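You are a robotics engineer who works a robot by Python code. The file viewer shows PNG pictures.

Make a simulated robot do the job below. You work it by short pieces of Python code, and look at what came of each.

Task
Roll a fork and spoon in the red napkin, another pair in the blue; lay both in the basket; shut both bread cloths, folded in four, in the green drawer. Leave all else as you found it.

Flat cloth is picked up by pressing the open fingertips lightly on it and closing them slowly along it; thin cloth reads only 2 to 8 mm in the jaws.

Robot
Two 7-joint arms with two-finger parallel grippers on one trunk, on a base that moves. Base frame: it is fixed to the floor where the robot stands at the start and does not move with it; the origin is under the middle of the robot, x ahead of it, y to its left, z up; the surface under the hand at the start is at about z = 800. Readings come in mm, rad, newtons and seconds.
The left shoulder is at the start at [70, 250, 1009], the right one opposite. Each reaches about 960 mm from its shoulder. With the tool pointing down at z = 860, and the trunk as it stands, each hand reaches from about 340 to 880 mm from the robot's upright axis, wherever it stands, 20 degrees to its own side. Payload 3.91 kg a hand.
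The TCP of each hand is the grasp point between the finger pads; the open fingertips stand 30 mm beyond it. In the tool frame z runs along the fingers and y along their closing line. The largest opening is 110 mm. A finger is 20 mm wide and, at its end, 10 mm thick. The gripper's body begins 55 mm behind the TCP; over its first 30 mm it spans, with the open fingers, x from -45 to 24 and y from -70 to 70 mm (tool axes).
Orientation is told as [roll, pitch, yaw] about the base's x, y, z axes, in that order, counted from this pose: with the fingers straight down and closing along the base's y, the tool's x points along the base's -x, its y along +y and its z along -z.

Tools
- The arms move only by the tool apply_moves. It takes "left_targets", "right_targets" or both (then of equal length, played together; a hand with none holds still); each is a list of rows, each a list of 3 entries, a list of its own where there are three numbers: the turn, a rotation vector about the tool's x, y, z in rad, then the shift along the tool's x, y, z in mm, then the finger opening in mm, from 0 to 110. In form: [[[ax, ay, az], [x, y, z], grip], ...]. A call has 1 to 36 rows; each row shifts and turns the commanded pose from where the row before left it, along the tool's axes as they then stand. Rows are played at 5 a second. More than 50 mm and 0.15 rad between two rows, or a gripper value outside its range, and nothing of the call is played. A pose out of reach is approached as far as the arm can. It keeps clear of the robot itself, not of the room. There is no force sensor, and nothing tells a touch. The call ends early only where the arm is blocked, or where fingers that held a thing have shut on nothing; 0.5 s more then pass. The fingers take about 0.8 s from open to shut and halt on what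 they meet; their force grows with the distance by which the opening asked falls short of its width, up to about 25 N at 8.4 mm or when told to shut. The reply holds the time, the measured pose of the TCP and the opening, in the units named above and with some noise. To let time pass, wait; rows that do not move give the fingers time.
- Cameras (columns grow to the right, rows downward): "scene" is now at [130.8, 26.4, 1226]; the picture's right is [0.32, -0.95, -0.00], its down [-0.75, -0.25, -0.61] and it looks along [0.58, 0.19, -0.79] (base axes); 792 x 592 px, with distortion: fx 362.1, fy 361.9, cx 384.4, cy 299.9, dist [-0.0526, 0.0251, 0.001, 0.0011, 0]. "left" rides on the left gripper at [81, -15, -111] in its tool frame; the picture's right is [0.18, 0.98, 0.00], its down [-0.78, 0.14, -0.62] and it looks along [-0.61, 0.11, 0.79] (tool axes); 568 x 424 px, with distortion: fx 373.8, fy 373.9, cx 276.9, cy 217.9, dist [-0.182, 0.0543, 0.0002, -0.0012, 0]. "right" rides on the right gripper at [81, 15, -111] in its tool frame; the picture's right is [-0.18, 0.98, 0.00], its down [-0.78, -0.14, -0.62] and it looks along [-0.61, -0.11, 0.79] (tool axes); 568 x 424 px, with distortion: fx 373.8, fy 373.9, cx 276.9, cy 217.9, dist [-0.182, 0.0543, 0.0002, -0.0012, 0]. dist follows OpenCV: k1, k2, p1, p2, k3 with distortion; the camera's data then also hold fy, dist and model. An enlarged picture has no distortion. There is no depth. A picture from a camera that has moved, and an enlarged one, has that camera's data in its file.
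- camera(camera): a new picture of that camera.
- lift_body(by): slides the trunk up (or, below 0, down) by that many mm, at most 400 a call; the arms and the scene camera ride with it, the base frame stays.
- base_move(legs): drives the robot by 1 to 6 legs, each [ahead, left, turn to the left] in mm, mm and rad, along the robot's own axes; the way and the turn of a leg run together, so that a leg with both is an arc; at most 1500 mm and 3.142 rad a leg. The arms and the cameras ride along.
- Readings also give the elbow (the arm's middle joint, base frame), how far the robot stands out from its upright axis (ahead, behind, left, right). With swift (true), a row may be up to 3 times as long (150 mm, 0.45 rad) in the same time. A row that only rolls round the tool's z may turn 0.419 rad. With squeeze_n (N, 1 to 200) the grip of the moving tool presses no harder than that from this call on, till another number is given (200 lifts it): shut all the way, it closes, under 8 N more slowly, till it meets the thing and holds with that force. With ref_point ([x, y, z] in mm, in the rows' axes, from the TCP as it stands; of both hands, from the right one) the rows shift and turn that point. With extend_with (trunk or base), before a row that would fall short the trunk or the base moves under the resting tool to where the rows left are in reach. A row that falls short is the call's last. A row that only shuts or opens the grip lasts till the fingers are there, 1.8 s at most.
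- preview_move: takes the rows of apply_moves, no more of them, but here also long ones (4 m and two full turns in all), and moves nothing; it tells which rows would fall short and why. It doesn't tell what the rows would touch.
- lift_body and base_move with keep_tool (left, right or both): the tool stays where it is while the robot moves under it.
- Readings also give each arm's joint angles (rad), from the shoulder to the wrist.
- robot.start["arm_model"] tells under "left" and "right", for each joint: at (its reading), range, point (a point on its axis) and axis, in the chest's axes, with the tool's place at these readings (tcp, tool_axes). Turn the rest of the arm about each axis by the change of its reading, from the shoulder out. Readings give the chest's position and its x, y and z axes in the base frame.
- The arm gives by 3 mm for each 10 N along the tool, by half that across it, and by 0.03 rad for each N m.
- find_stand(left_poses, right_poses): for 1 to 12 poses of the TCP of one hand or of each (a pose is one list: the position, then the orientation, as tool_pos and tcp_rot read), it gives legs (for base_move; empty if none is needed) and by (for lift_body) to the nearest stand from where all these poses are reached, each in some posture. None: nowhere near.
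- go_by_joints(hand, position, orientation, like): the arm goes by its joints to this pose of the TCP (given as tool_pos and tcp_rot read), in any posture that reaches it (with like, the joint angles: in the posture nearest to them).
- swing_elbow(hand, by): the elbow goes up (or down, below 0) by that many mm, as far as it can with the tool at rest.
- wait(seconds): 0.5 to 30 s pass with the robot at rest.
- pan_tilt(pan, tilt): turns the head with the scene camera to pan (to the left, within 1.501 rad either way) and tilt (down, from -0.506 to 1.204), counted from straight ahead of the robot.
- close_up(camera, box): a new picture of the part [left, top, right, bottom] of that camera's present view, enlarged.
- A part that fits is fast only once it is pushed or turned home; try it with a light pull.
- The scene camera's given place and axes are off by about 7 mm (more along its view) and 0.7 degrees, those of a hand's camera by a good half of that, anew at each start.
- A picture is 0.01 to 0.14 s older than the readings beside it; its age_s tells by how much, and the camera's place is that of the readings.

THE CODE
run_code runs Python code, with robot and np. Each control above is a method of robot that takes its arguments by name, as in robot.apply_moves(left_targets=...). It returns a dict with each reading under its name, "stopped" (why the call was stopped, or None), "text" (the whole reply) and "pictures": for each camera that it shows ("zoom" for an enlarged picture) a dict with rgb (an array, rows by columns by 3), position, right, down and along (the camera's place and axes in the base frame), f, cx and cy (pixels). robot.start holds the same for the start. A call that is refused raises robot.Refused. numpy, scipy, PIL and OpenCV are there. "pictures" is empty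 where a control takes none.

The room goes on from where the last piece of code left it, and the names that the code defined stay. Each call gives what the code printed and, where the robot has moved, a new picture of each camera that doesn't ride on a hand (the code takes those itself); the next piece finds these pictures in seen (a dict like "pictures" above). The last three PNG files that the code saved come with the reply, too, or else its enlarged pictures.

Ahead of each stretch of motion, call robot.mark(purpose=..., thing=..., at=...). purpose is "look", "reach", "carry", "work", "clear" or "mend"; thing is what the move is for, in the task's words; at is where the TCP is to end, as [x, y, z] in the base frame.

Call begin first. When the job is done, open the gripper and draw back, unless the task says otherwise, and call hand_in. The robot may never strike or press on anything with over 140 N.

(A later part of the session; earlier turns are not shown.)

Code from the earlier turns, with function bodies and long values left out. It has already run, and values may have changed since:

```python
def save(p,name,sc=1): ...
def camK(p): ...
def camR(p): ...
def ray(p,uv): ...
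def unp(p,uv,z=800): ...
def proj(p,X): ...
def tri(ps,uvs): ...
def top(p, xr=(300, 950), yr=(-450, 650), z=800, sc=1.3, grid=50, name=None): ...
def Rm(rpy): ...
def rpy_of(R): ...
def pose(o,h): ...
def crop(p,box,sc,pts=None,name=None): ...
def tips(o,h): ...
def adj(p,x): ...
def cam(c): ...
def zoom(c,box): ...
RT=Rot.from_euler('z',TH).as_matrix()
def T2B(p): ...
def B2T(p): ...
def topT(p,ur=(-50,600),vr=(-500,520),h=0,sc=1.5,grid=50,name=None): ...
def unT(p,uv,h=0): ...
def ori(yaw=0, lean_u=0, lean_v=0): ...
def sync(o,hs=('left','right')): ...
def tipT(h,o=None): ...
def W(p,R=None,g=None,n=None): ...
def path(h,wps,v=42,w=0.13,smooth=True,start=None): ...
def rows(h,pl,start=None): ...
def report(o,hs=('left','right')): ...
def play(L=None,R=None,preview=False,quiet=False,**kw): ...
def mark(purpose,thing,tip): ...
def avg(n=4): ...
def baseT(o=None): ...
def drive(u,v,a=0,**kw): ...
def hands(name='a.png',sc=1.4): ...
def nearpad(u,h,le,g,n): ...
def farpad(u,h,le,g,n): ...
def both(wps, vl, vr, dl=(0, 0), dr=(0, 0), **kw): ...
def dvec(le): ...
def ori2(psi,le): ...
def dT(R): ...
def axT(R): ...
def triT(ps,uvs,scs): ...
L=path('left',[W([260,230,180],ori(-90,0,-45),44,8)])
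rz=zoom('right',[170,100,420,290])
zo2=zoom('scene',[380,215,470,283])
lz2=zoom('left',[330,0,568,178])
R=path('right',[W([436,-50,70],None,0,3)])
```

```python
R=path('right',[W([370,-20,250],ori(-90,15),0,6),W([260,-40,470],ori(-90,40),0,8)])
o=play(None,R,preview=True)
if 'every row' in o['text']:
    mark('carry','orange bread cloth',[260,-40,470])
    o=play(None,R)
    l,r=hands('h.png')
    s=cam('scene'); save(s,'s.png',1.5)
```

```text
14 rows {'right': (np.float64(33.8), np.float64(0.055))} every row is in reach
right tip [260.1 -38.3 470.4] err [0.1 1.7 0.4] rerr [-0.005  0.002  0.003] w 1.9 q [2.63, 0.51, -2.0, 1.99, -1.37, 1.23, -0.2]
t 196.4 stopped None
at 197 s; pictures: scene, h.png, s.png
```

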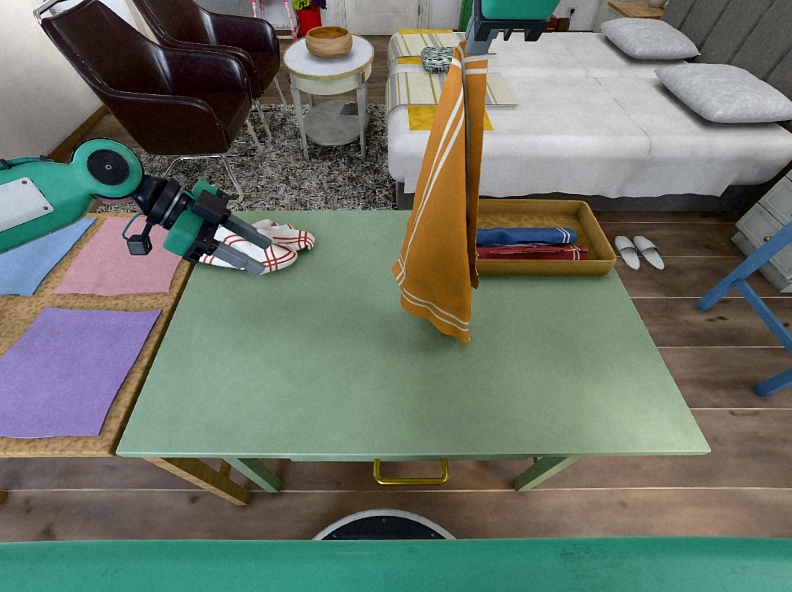

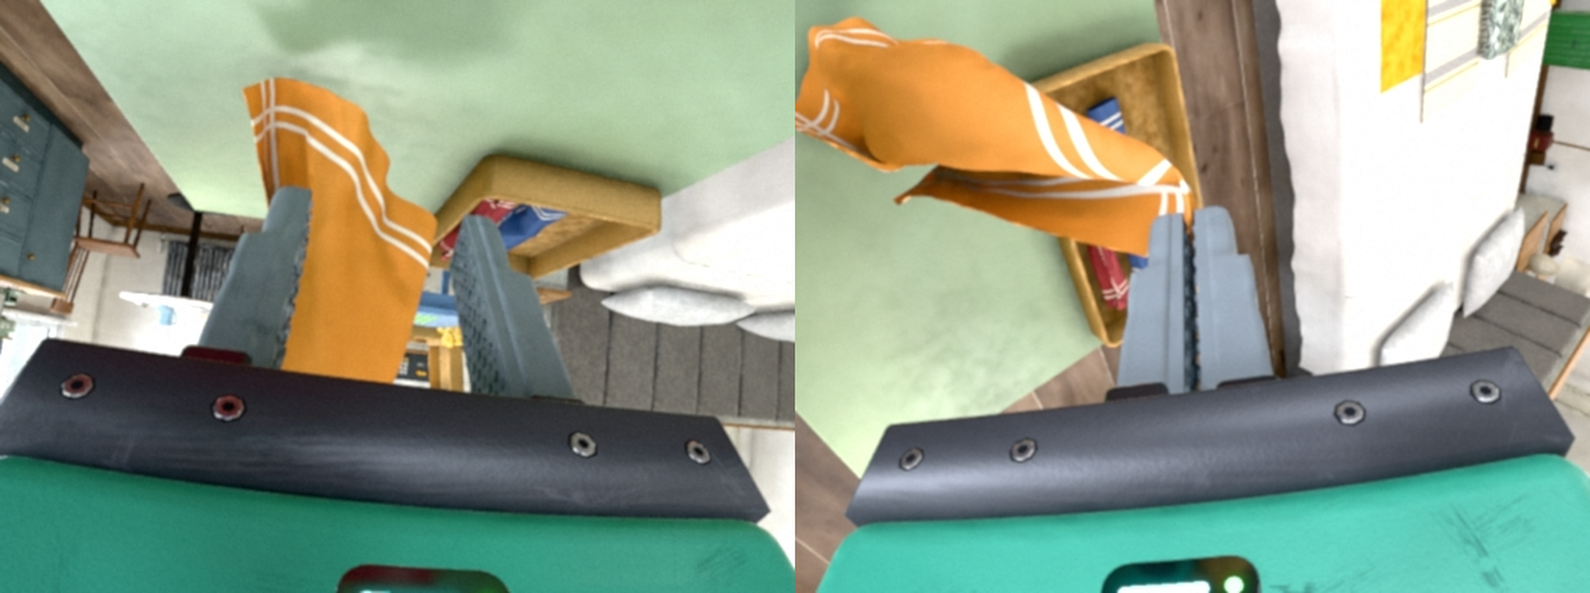

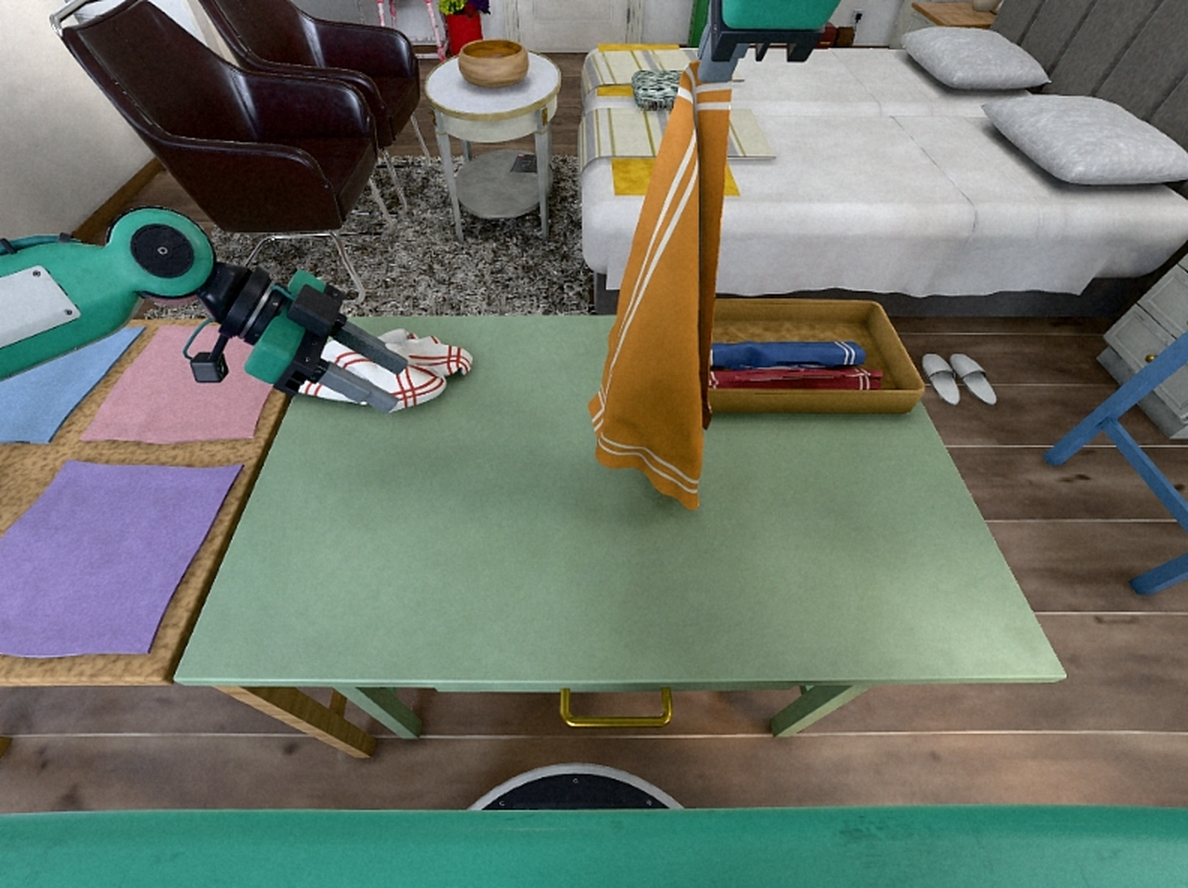

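```python
zs=zoom('scene',[360,225,520,345]); save(zs,'zs.png',1.5)
lz=zoom('left',[100,30,420,270]); save(lz,'lz.png',2)
rz=zoom('right',[0,0,240,180]); save(rz,'rz.png',2)
```

```text
at 200 s; pictures: zs.png, lz.png, rz.png
```

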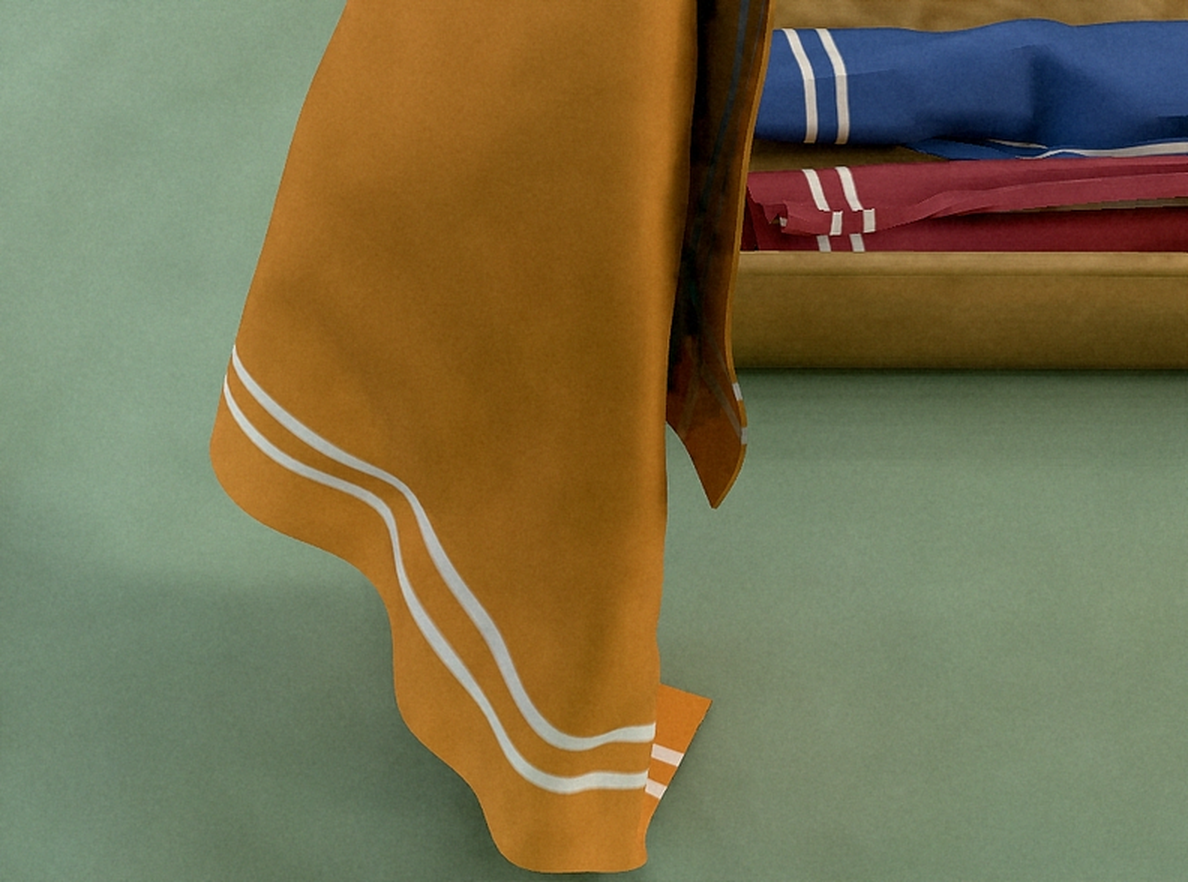

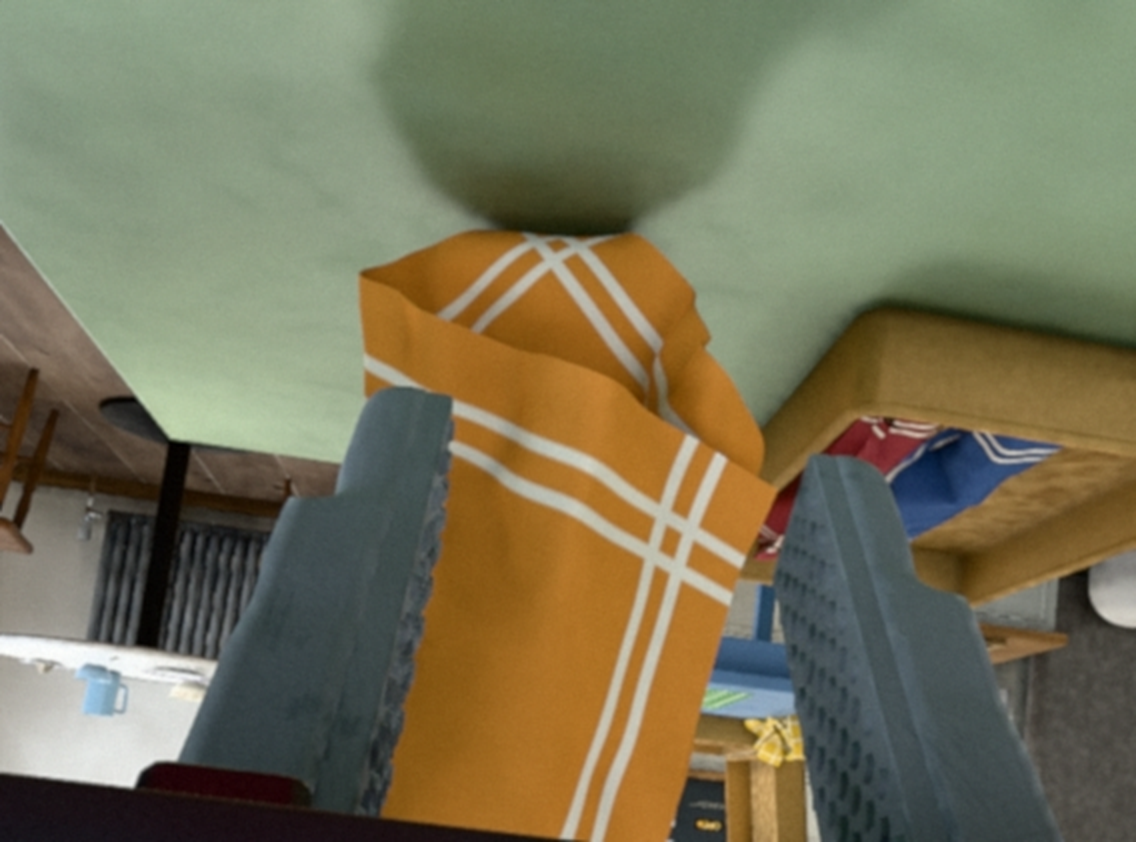

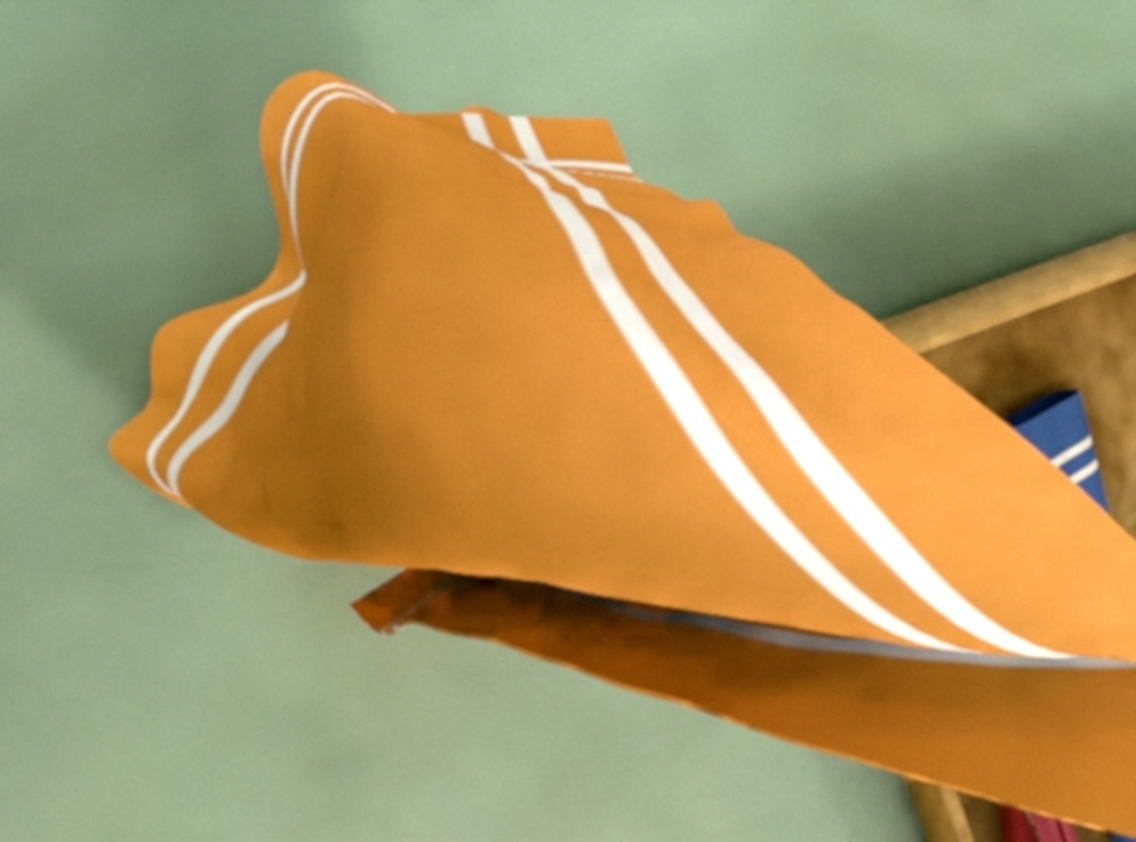

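```python
lzb=zoom('left',[100,30,420,270]); rzb=zoom('right',[0,0,240,180])
print(np.abs(lzb['rgb'].astype(int)-lz['rgb']).mean(),np.abs(rzb['rgb'].astype(int)-rz['rgb']).mean())
print('D',triT([lz,rz],[(775,488),(608,119)],[2,2]))
print('D stripe on bottom edge',triT([lz,rz],[(722,457),(520,117)],[2,2]),triT([lz,rz],[(690,437),(472,113)],[2,2]))
print('D stripe on top edge',triT([lz,rz],[(742,562),(631,169)],[2,2]))
print('B',triT([zs,rz],[(714,507),(351,605)],[1.5,2]))
print('C',unT(zs,np.array([711,701])/1.5,2))
save(lzb,'lz.png',2);save(rzb,'rz.png',2)
s=cam('scene'); save(s,'s.png',1.5)
```

```text
21.91524344005442 2.5750532490270204
D (array([328.1,  18.1, 112.7]), array([1.3, 1.3]))
D stripe on bottom edge (array([308.6,  23.2, 106.9]), array([0.6, 0.6])) (array([297.8,  26.4, 103.3]), array([1., 1.]))
D stripe on top edge (array([322. ,   7.7, 135.3]), array([1.1, 1.1]))
B (array([209.2, -66.6, 145.9]), array([1.3, 1.3]))
C [259.19684602 -95.98504591   2.        ]
at 200 s; pictures: lz.png, rz.png, s.png
```

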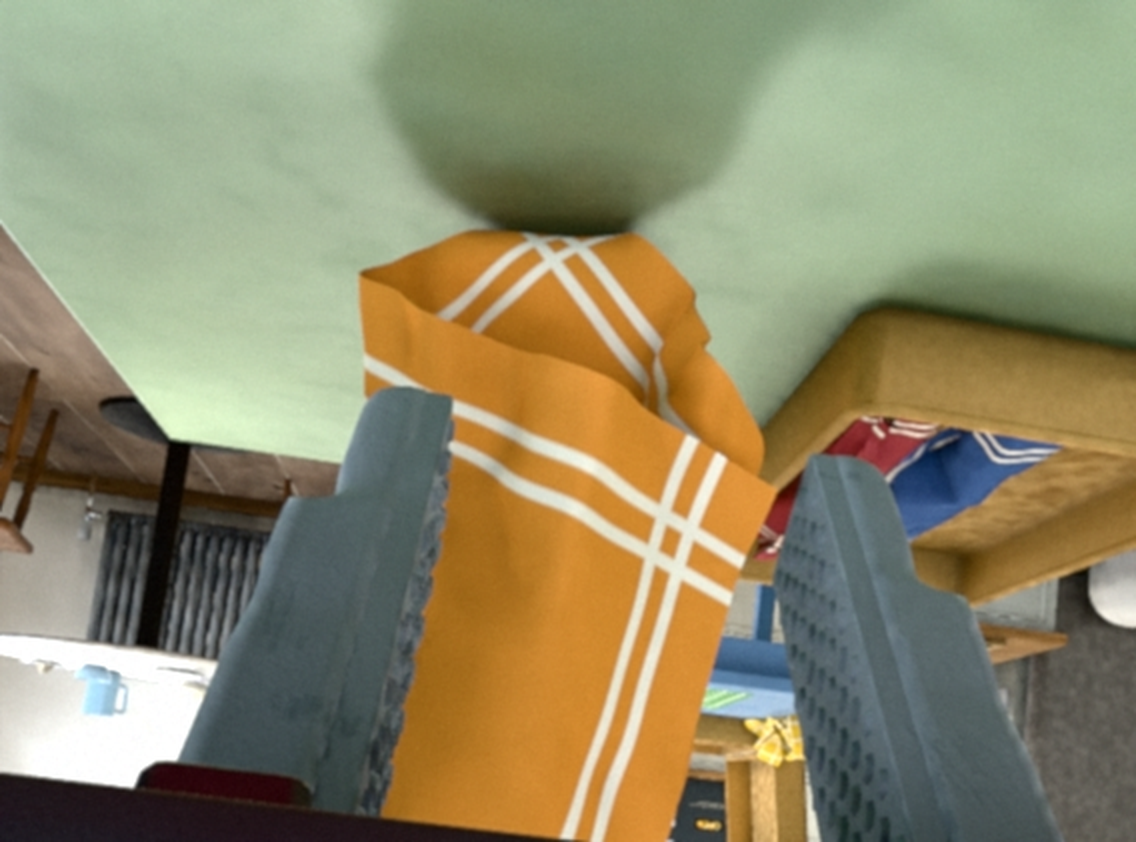

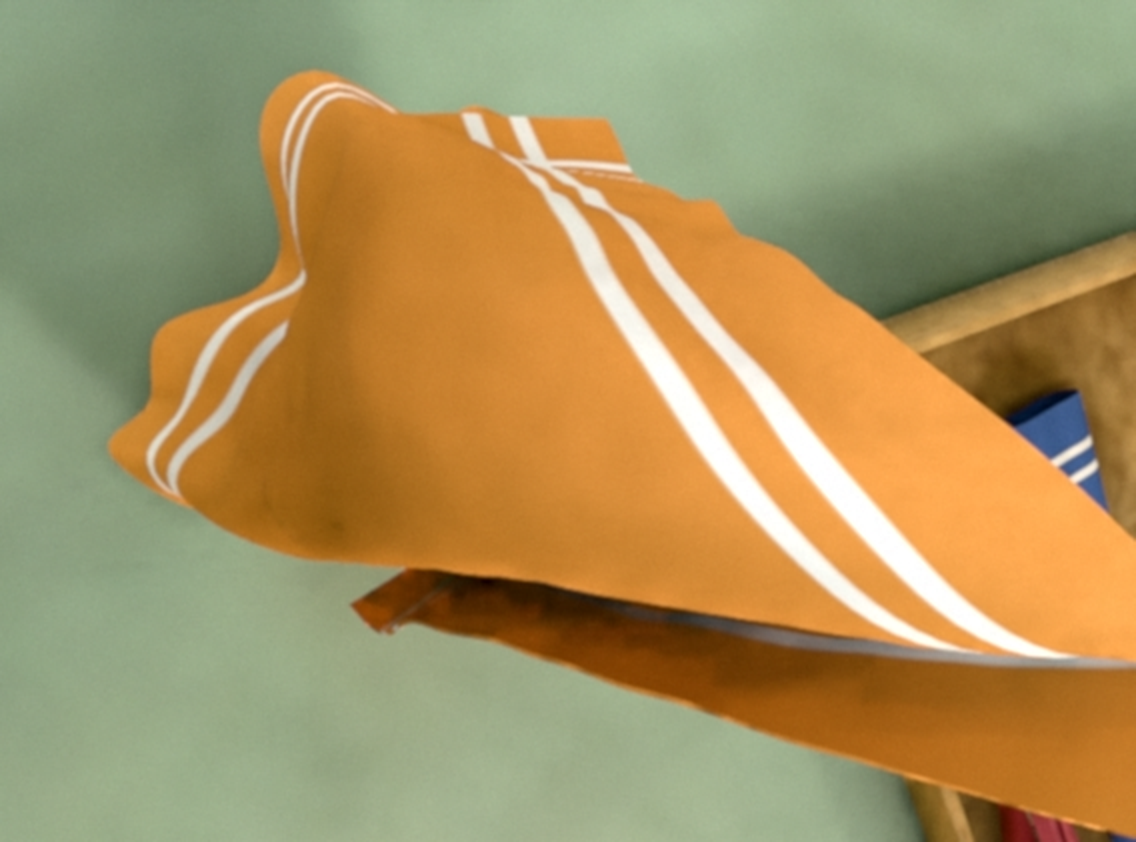

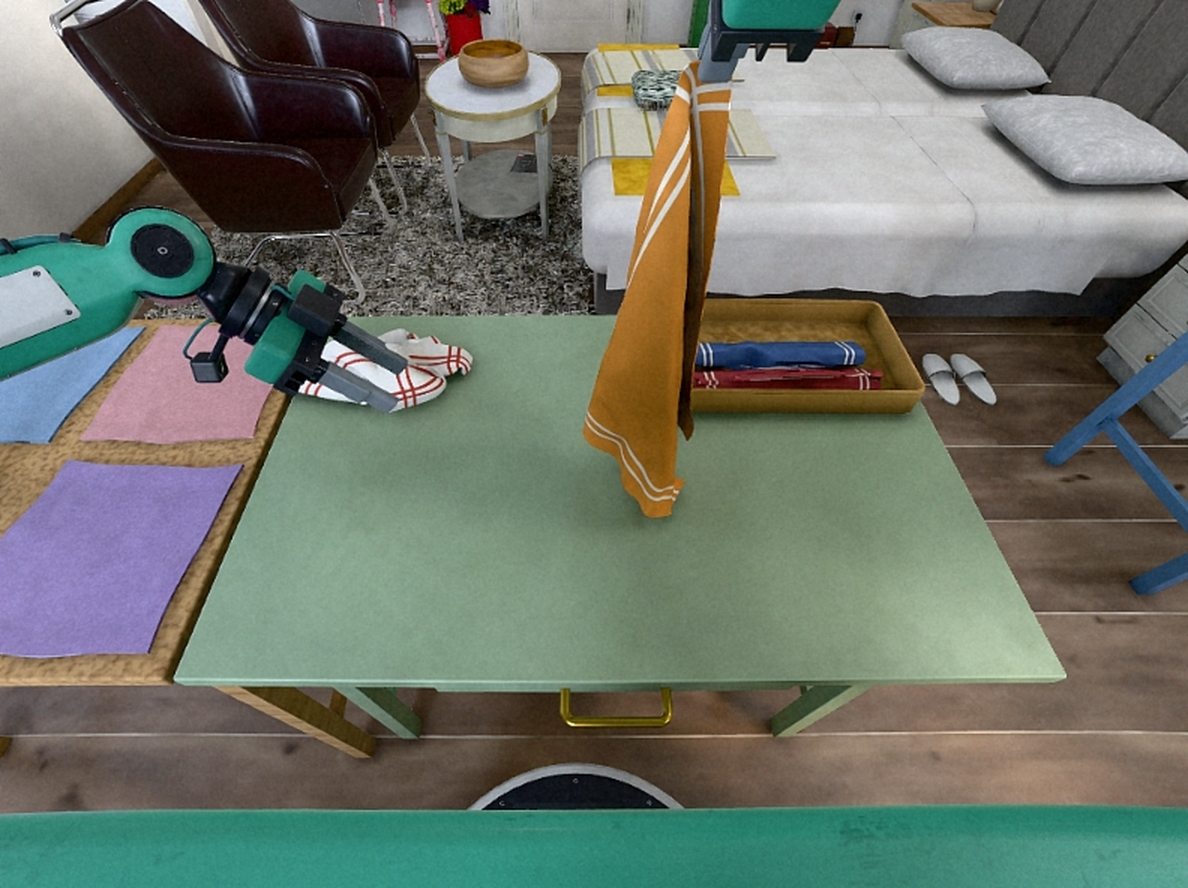

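```python
R=path('right',[W([270,-60,515],ori2(-25,38),0,4),W([280,-90,530],ori2(-95,35),0,10)])
L=path('left',[W([220,150,215],ori(-90,0,-70),44,14)])
o=play(L,R,preview=True)
```

```text
14 rows {'left': (np.float64(6.3), np.float64(0.031)), 'right': (np.float64(16.7), np.float64(0.122))} every row is in reach
at 200 s; pictures: scene
```

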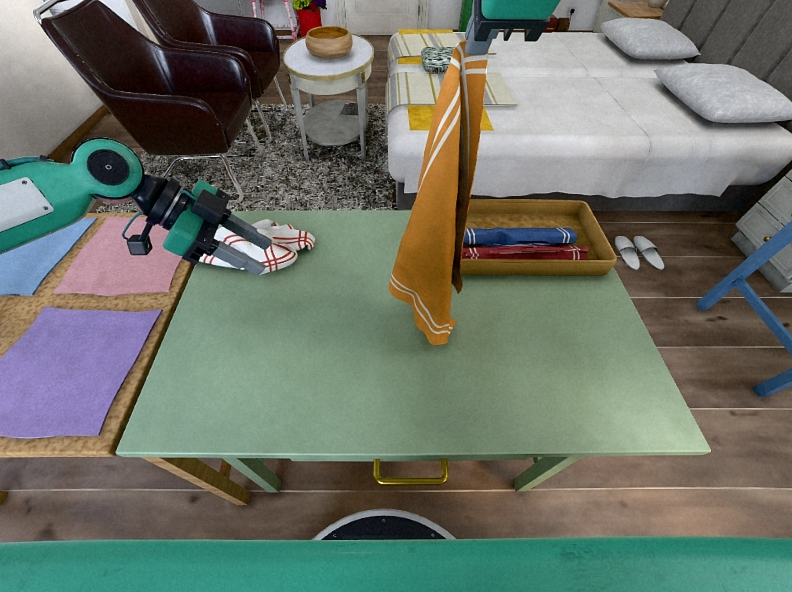

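```python
mark('reach','orange bread cloth',[220,150,215])
o=play(L,R)
o=robot.wait(seconds=2)
l,r=hands('h.png')
s=cam('scene'); save(s,'s.png',1.5)
```

```text
left tip [219.2 149.3 215.4] err [-0.8 -0.7  0.4] rerr [0.001 0.003 0.005] w 44.2 q [1.21, 1.08, -1.35, 2.04, 2.4, -0.7, -1.13]
right tip [280.8 -87.5 530.7] err [0.8 2.5 0.7] rerr [0.001 0.    0.002] w 1.9 q [2.16, 0.71, -1.55, 1.44, -0.72, 1.57, -2.3]
t 204.2 stopped None
at 207 s; pictures: scene, h.png, s.png
```

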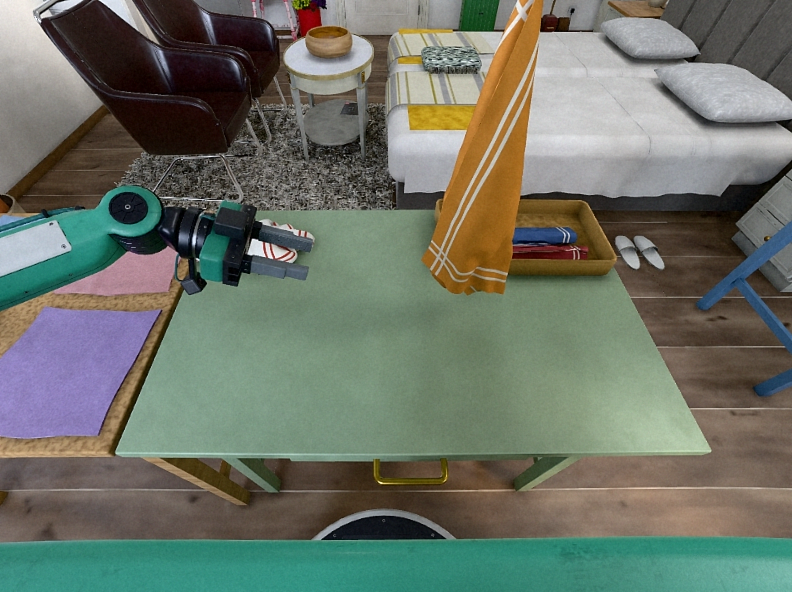

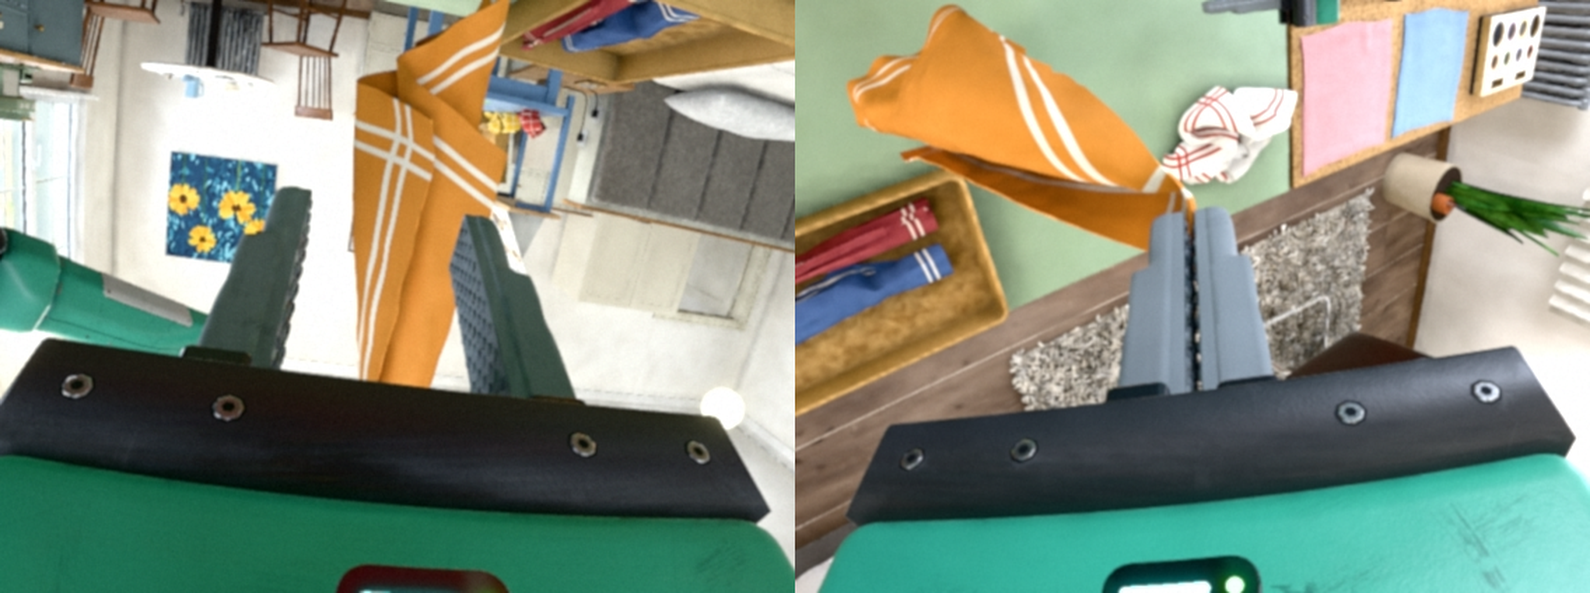

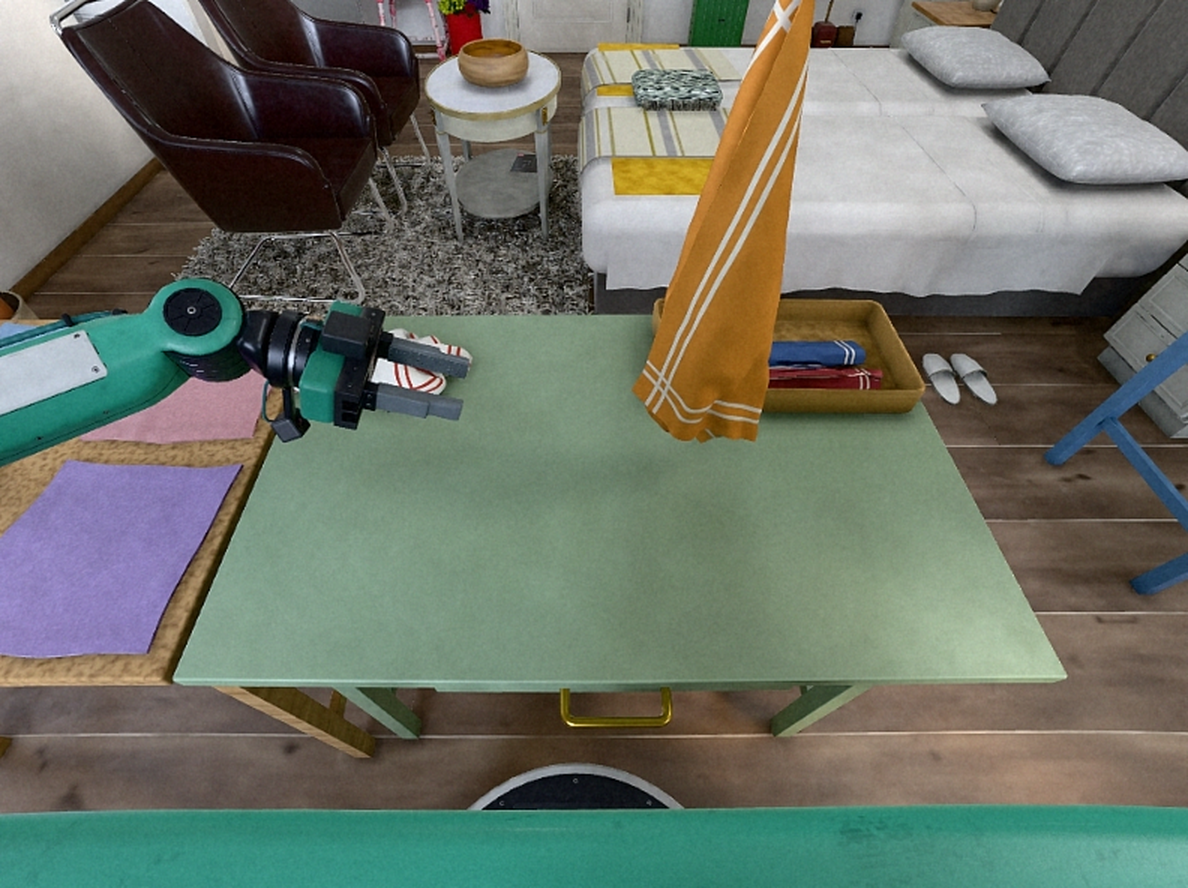

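```python
zs=zoom('scene',[400,215,520,305]); lz=zoom('left',[190,0,430,180])
save(zs,'zs.png',1.5); save(lz,'lz.png',2)
```

```text
at 207 s; pictures: zs.png, lz.png
```

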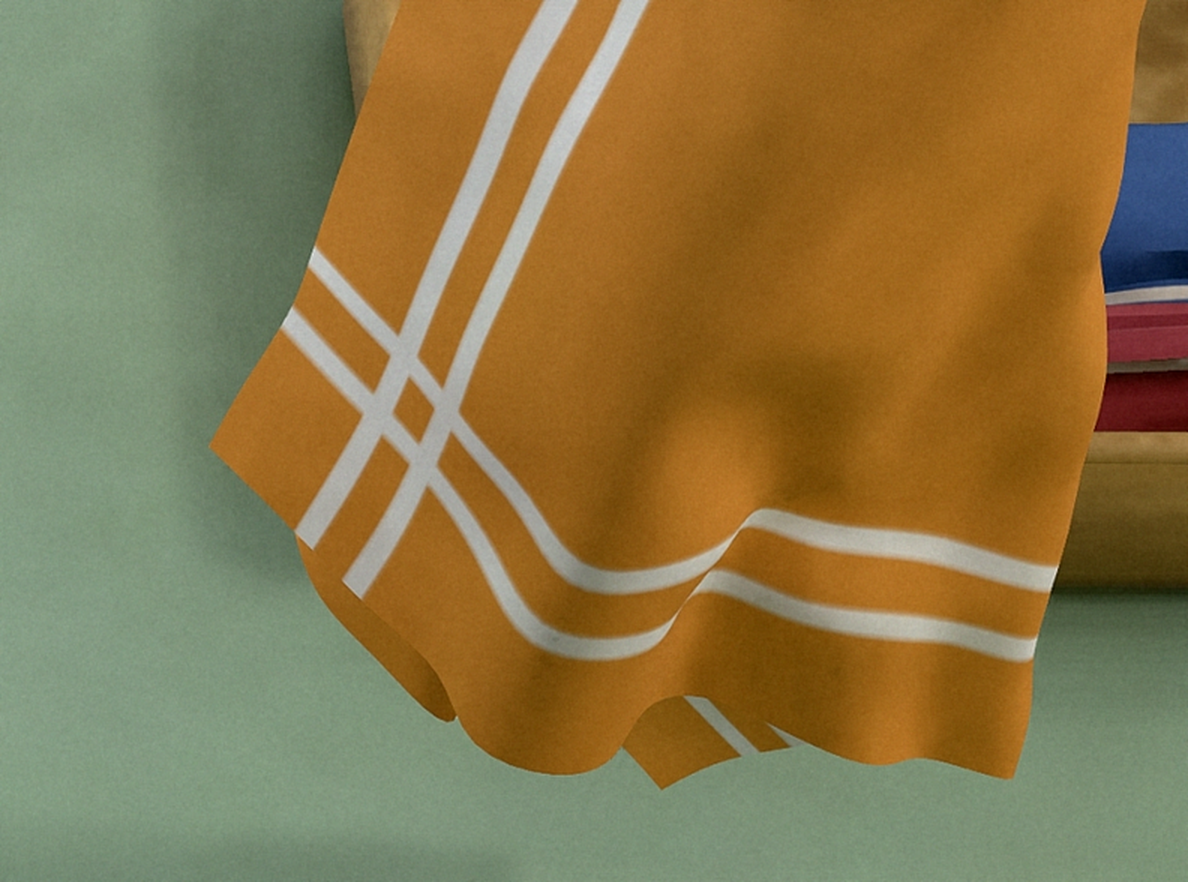

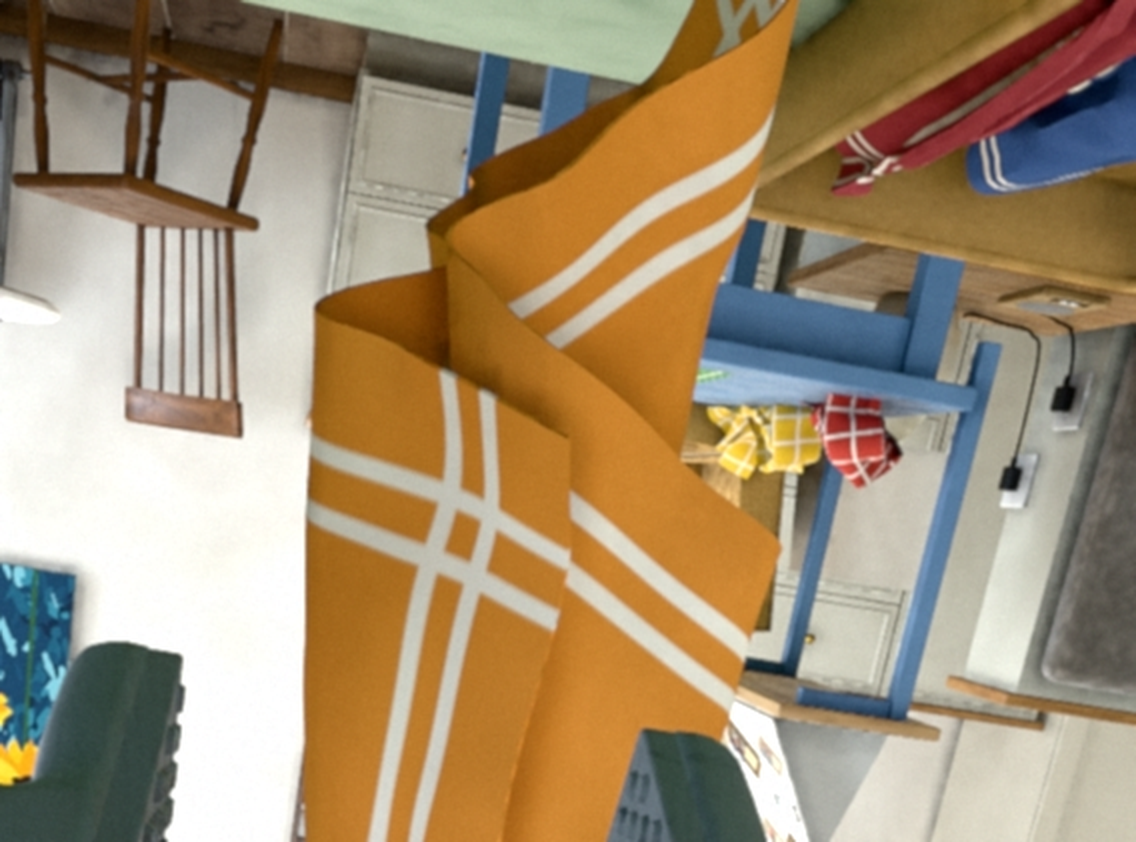

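```python
pts=[((209,445),(569,437)),((303,540),(487,392)),((352,590),(448,370)),((287,317),(568,560)),((312,256),(557,620)),((378,410),(490,520)),((445,410),(435,555))]
P=[]
for a,b in pts:
    X,e=triT([zs,lz],[a,b],[1.5,2]);P.append(X);print(X,e)
P=np.array(P);c=P.mean(0);n=np.linalg.svd(P-c)[2][2];print('normal',n.round(2))
for i in (1,2,3,4): d=P[i]-P[0];print(np.linalg.norm(d).round(1),(d/np.linalg.norm(d)).round(2))
z=zoom('left',[270,0,450,135]); save(z['rgb'][::-1,::-1],'z.png',2)
```

```text
[256.1 -12.4 172.9] [0.4 0.4]
[240.6 -27.2 166.6] [0.5 0.5]
[232.7 -34.9 163.3] [0.4 0.4]
[262.4 -23.4 195.6] [0.4 0.4]
[263.  -26.3 207.9] [0.5 0.5]
[246.7 -37.2 190.4] [0.3 0.3]
[237.3 -45.7 199.6] [0.4 0.4]
normal [-0.67  0.65  0.36]
22.3 [-0.69 -0.66 -0.28]
33.9 [-0.69 -0.66 -0.28]
26.0 [ 0.24 -0.42  0.87]
38.3 [ 0.18 -0.36  0.91]
at 207 s; pictures: z.png
```

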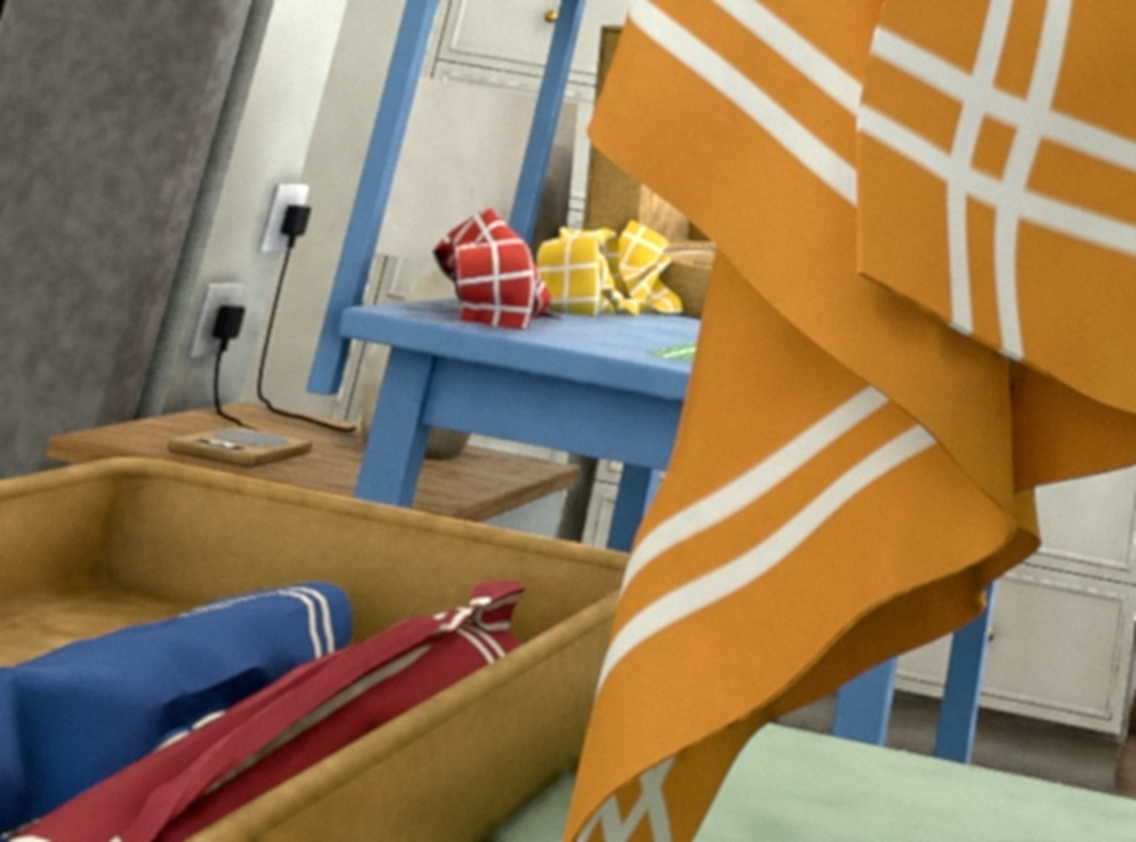

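```python
def frameT(z,y):
    z=np.array(z,float);z/=np.linalg.norm(z);y=np.array(y,float);y-=z*(y@z);y/=np.linalg.norm(y)
    return RT@np.column_stack([np.cross(y,z),y,z])
print(np.round(RT.T@ori(-90,0,-70),2))
D=P[0];b=np.array([-.69,-.66,-.28]);t=np.array([.22,-.40,.89])
G=D+14*t+20*b;f=np.array([-.58,-.76,-.28]);f/=np.linalg.norm(f)
Rg=frameT(f,[.67,-.65,-.36]);print(G,np.round(RT.T@Rg,2))
L=path('left',[W(G-65*f,Rg,36,6),W(G,Rg,32,3),W(None,None,0,1),W(None,None,0,1)])
o=play(L,None,preview=True)
if 'every row' in o['text']:
    mark('reach','orange bread cloth',G)
    o=play(L[:-2],None)
    l=cam('left');zs=zoom('scene',[380,205,520,310]);save(l,'l.png',2);save(zs,'zs.png',1.5)
```

```text
[[-0.    1.   -0.  ]
 [ 0.34  0.   -0.94]
 [-0.94 -0.   -0.34]]
[245.38 -31.2  179.76] [[-0.09  0.81 -0.58]
 [ 0.41 -0.5  -0.76]
 [-0.91 -0.31 -0.28]]
11 rows {'left': (np.float64(36.0), np.float64(0.105))} every row is in reach
left tip [244.6 -31.5 180.7] err [-0.7 -0.3  0.9] rerr [-0.    -0.001  0.004] w 33.0 q [1.18, 0.38, -1.29, 1.4, 2.45, -1.29, -1.1]
t 209.8 stopped None
at 210 s; pictures: scene, l.png, zs.png
```

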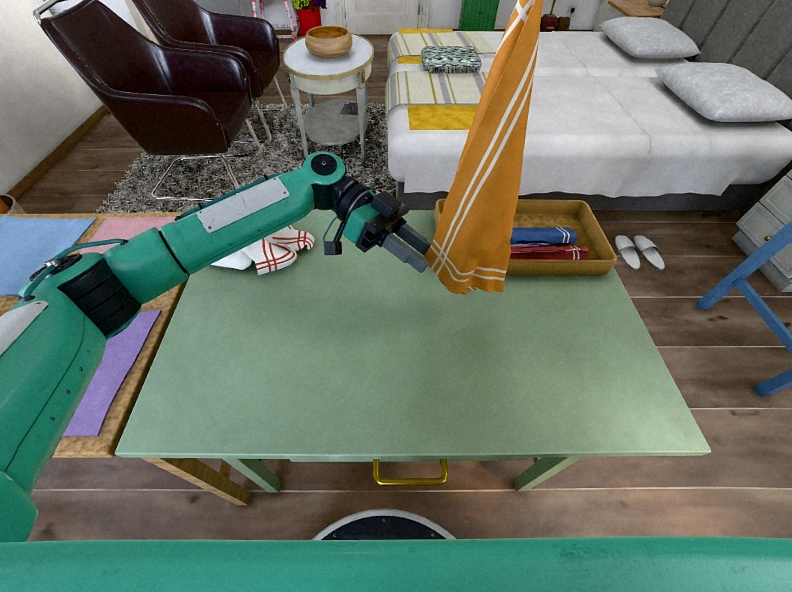

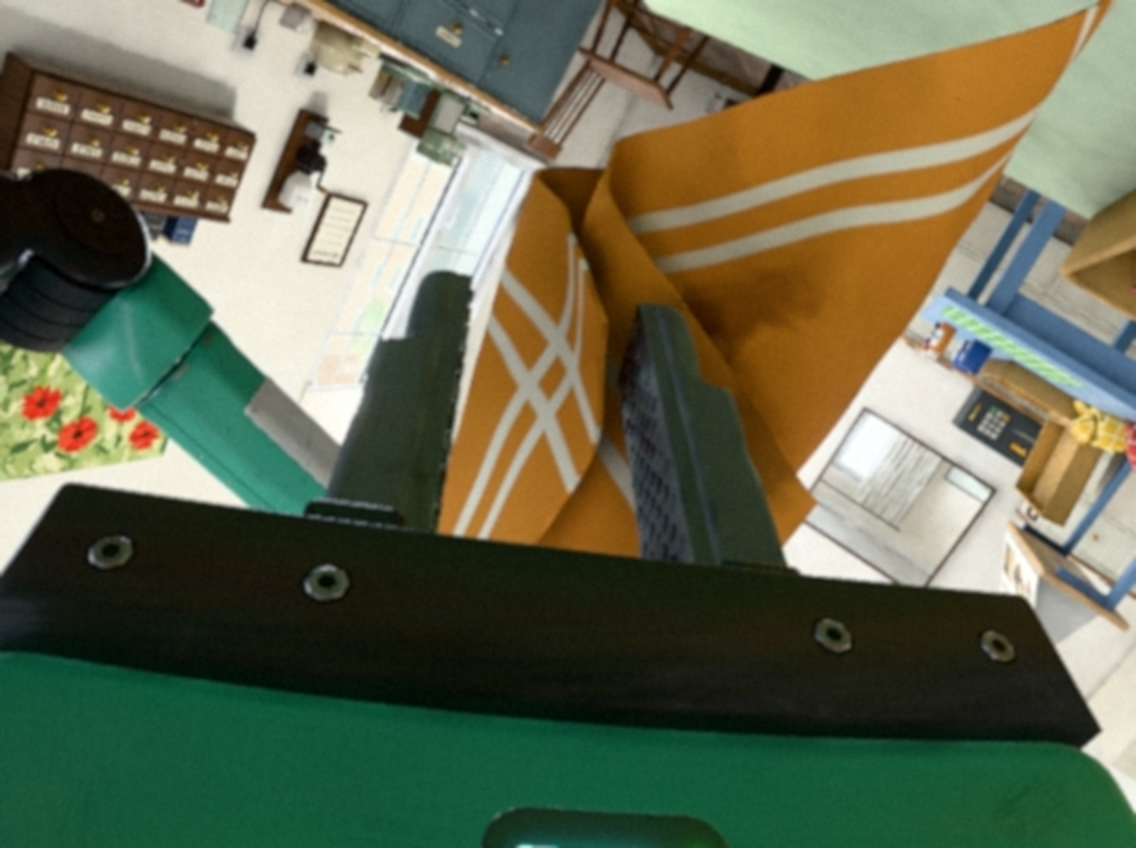

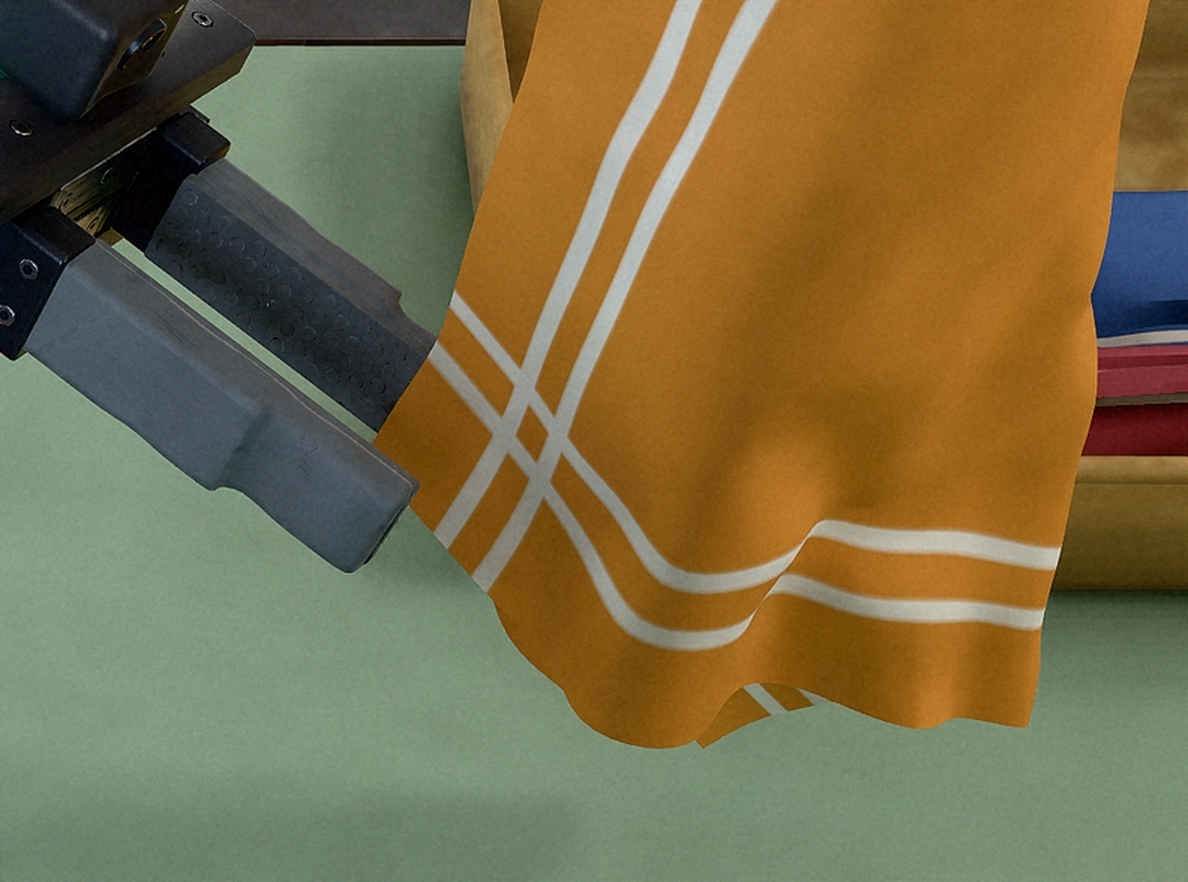

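```python
L=path('left',[W(None,None,0,1)])
o=play(L,None)
L=path('left',[W([262,50,270],None,0,1)])
L=path('left',[W([290,100,385],ori(-90,25),0,14)])
R=path('right',[W([290,-245,385],ori(-90,25),0,14)])
print([round(np.linalg.norm(a[0]+30*a[1][:,2]-b[0]-30*b[1][:,2])) for a,b in zip(L,R)])
o=play(L,R,preview=True)
l=cam('left');save(l,'l.png',2)
```

```text
left tip [245.  -31.1 180.7] err [-0.4  0.1  0.9] rerr [-0.002 -0.     0.004] w 1.9 q [1.18, 0.38, -1.29, 1.4, 2.45, -1.29, -1.1]
t 211.3 stopped None
[336, 318, 301, 288, 278, 271, 268, 269, 273, 282, 294, 308, 326, 345]
14 rows {'left': (np.float64(20.0), np.float64(0.112)), 'right': (np.float64(14.9), np.float64(0.119))} every row is in reach
at 212 s; pictures: scene, l.png
```

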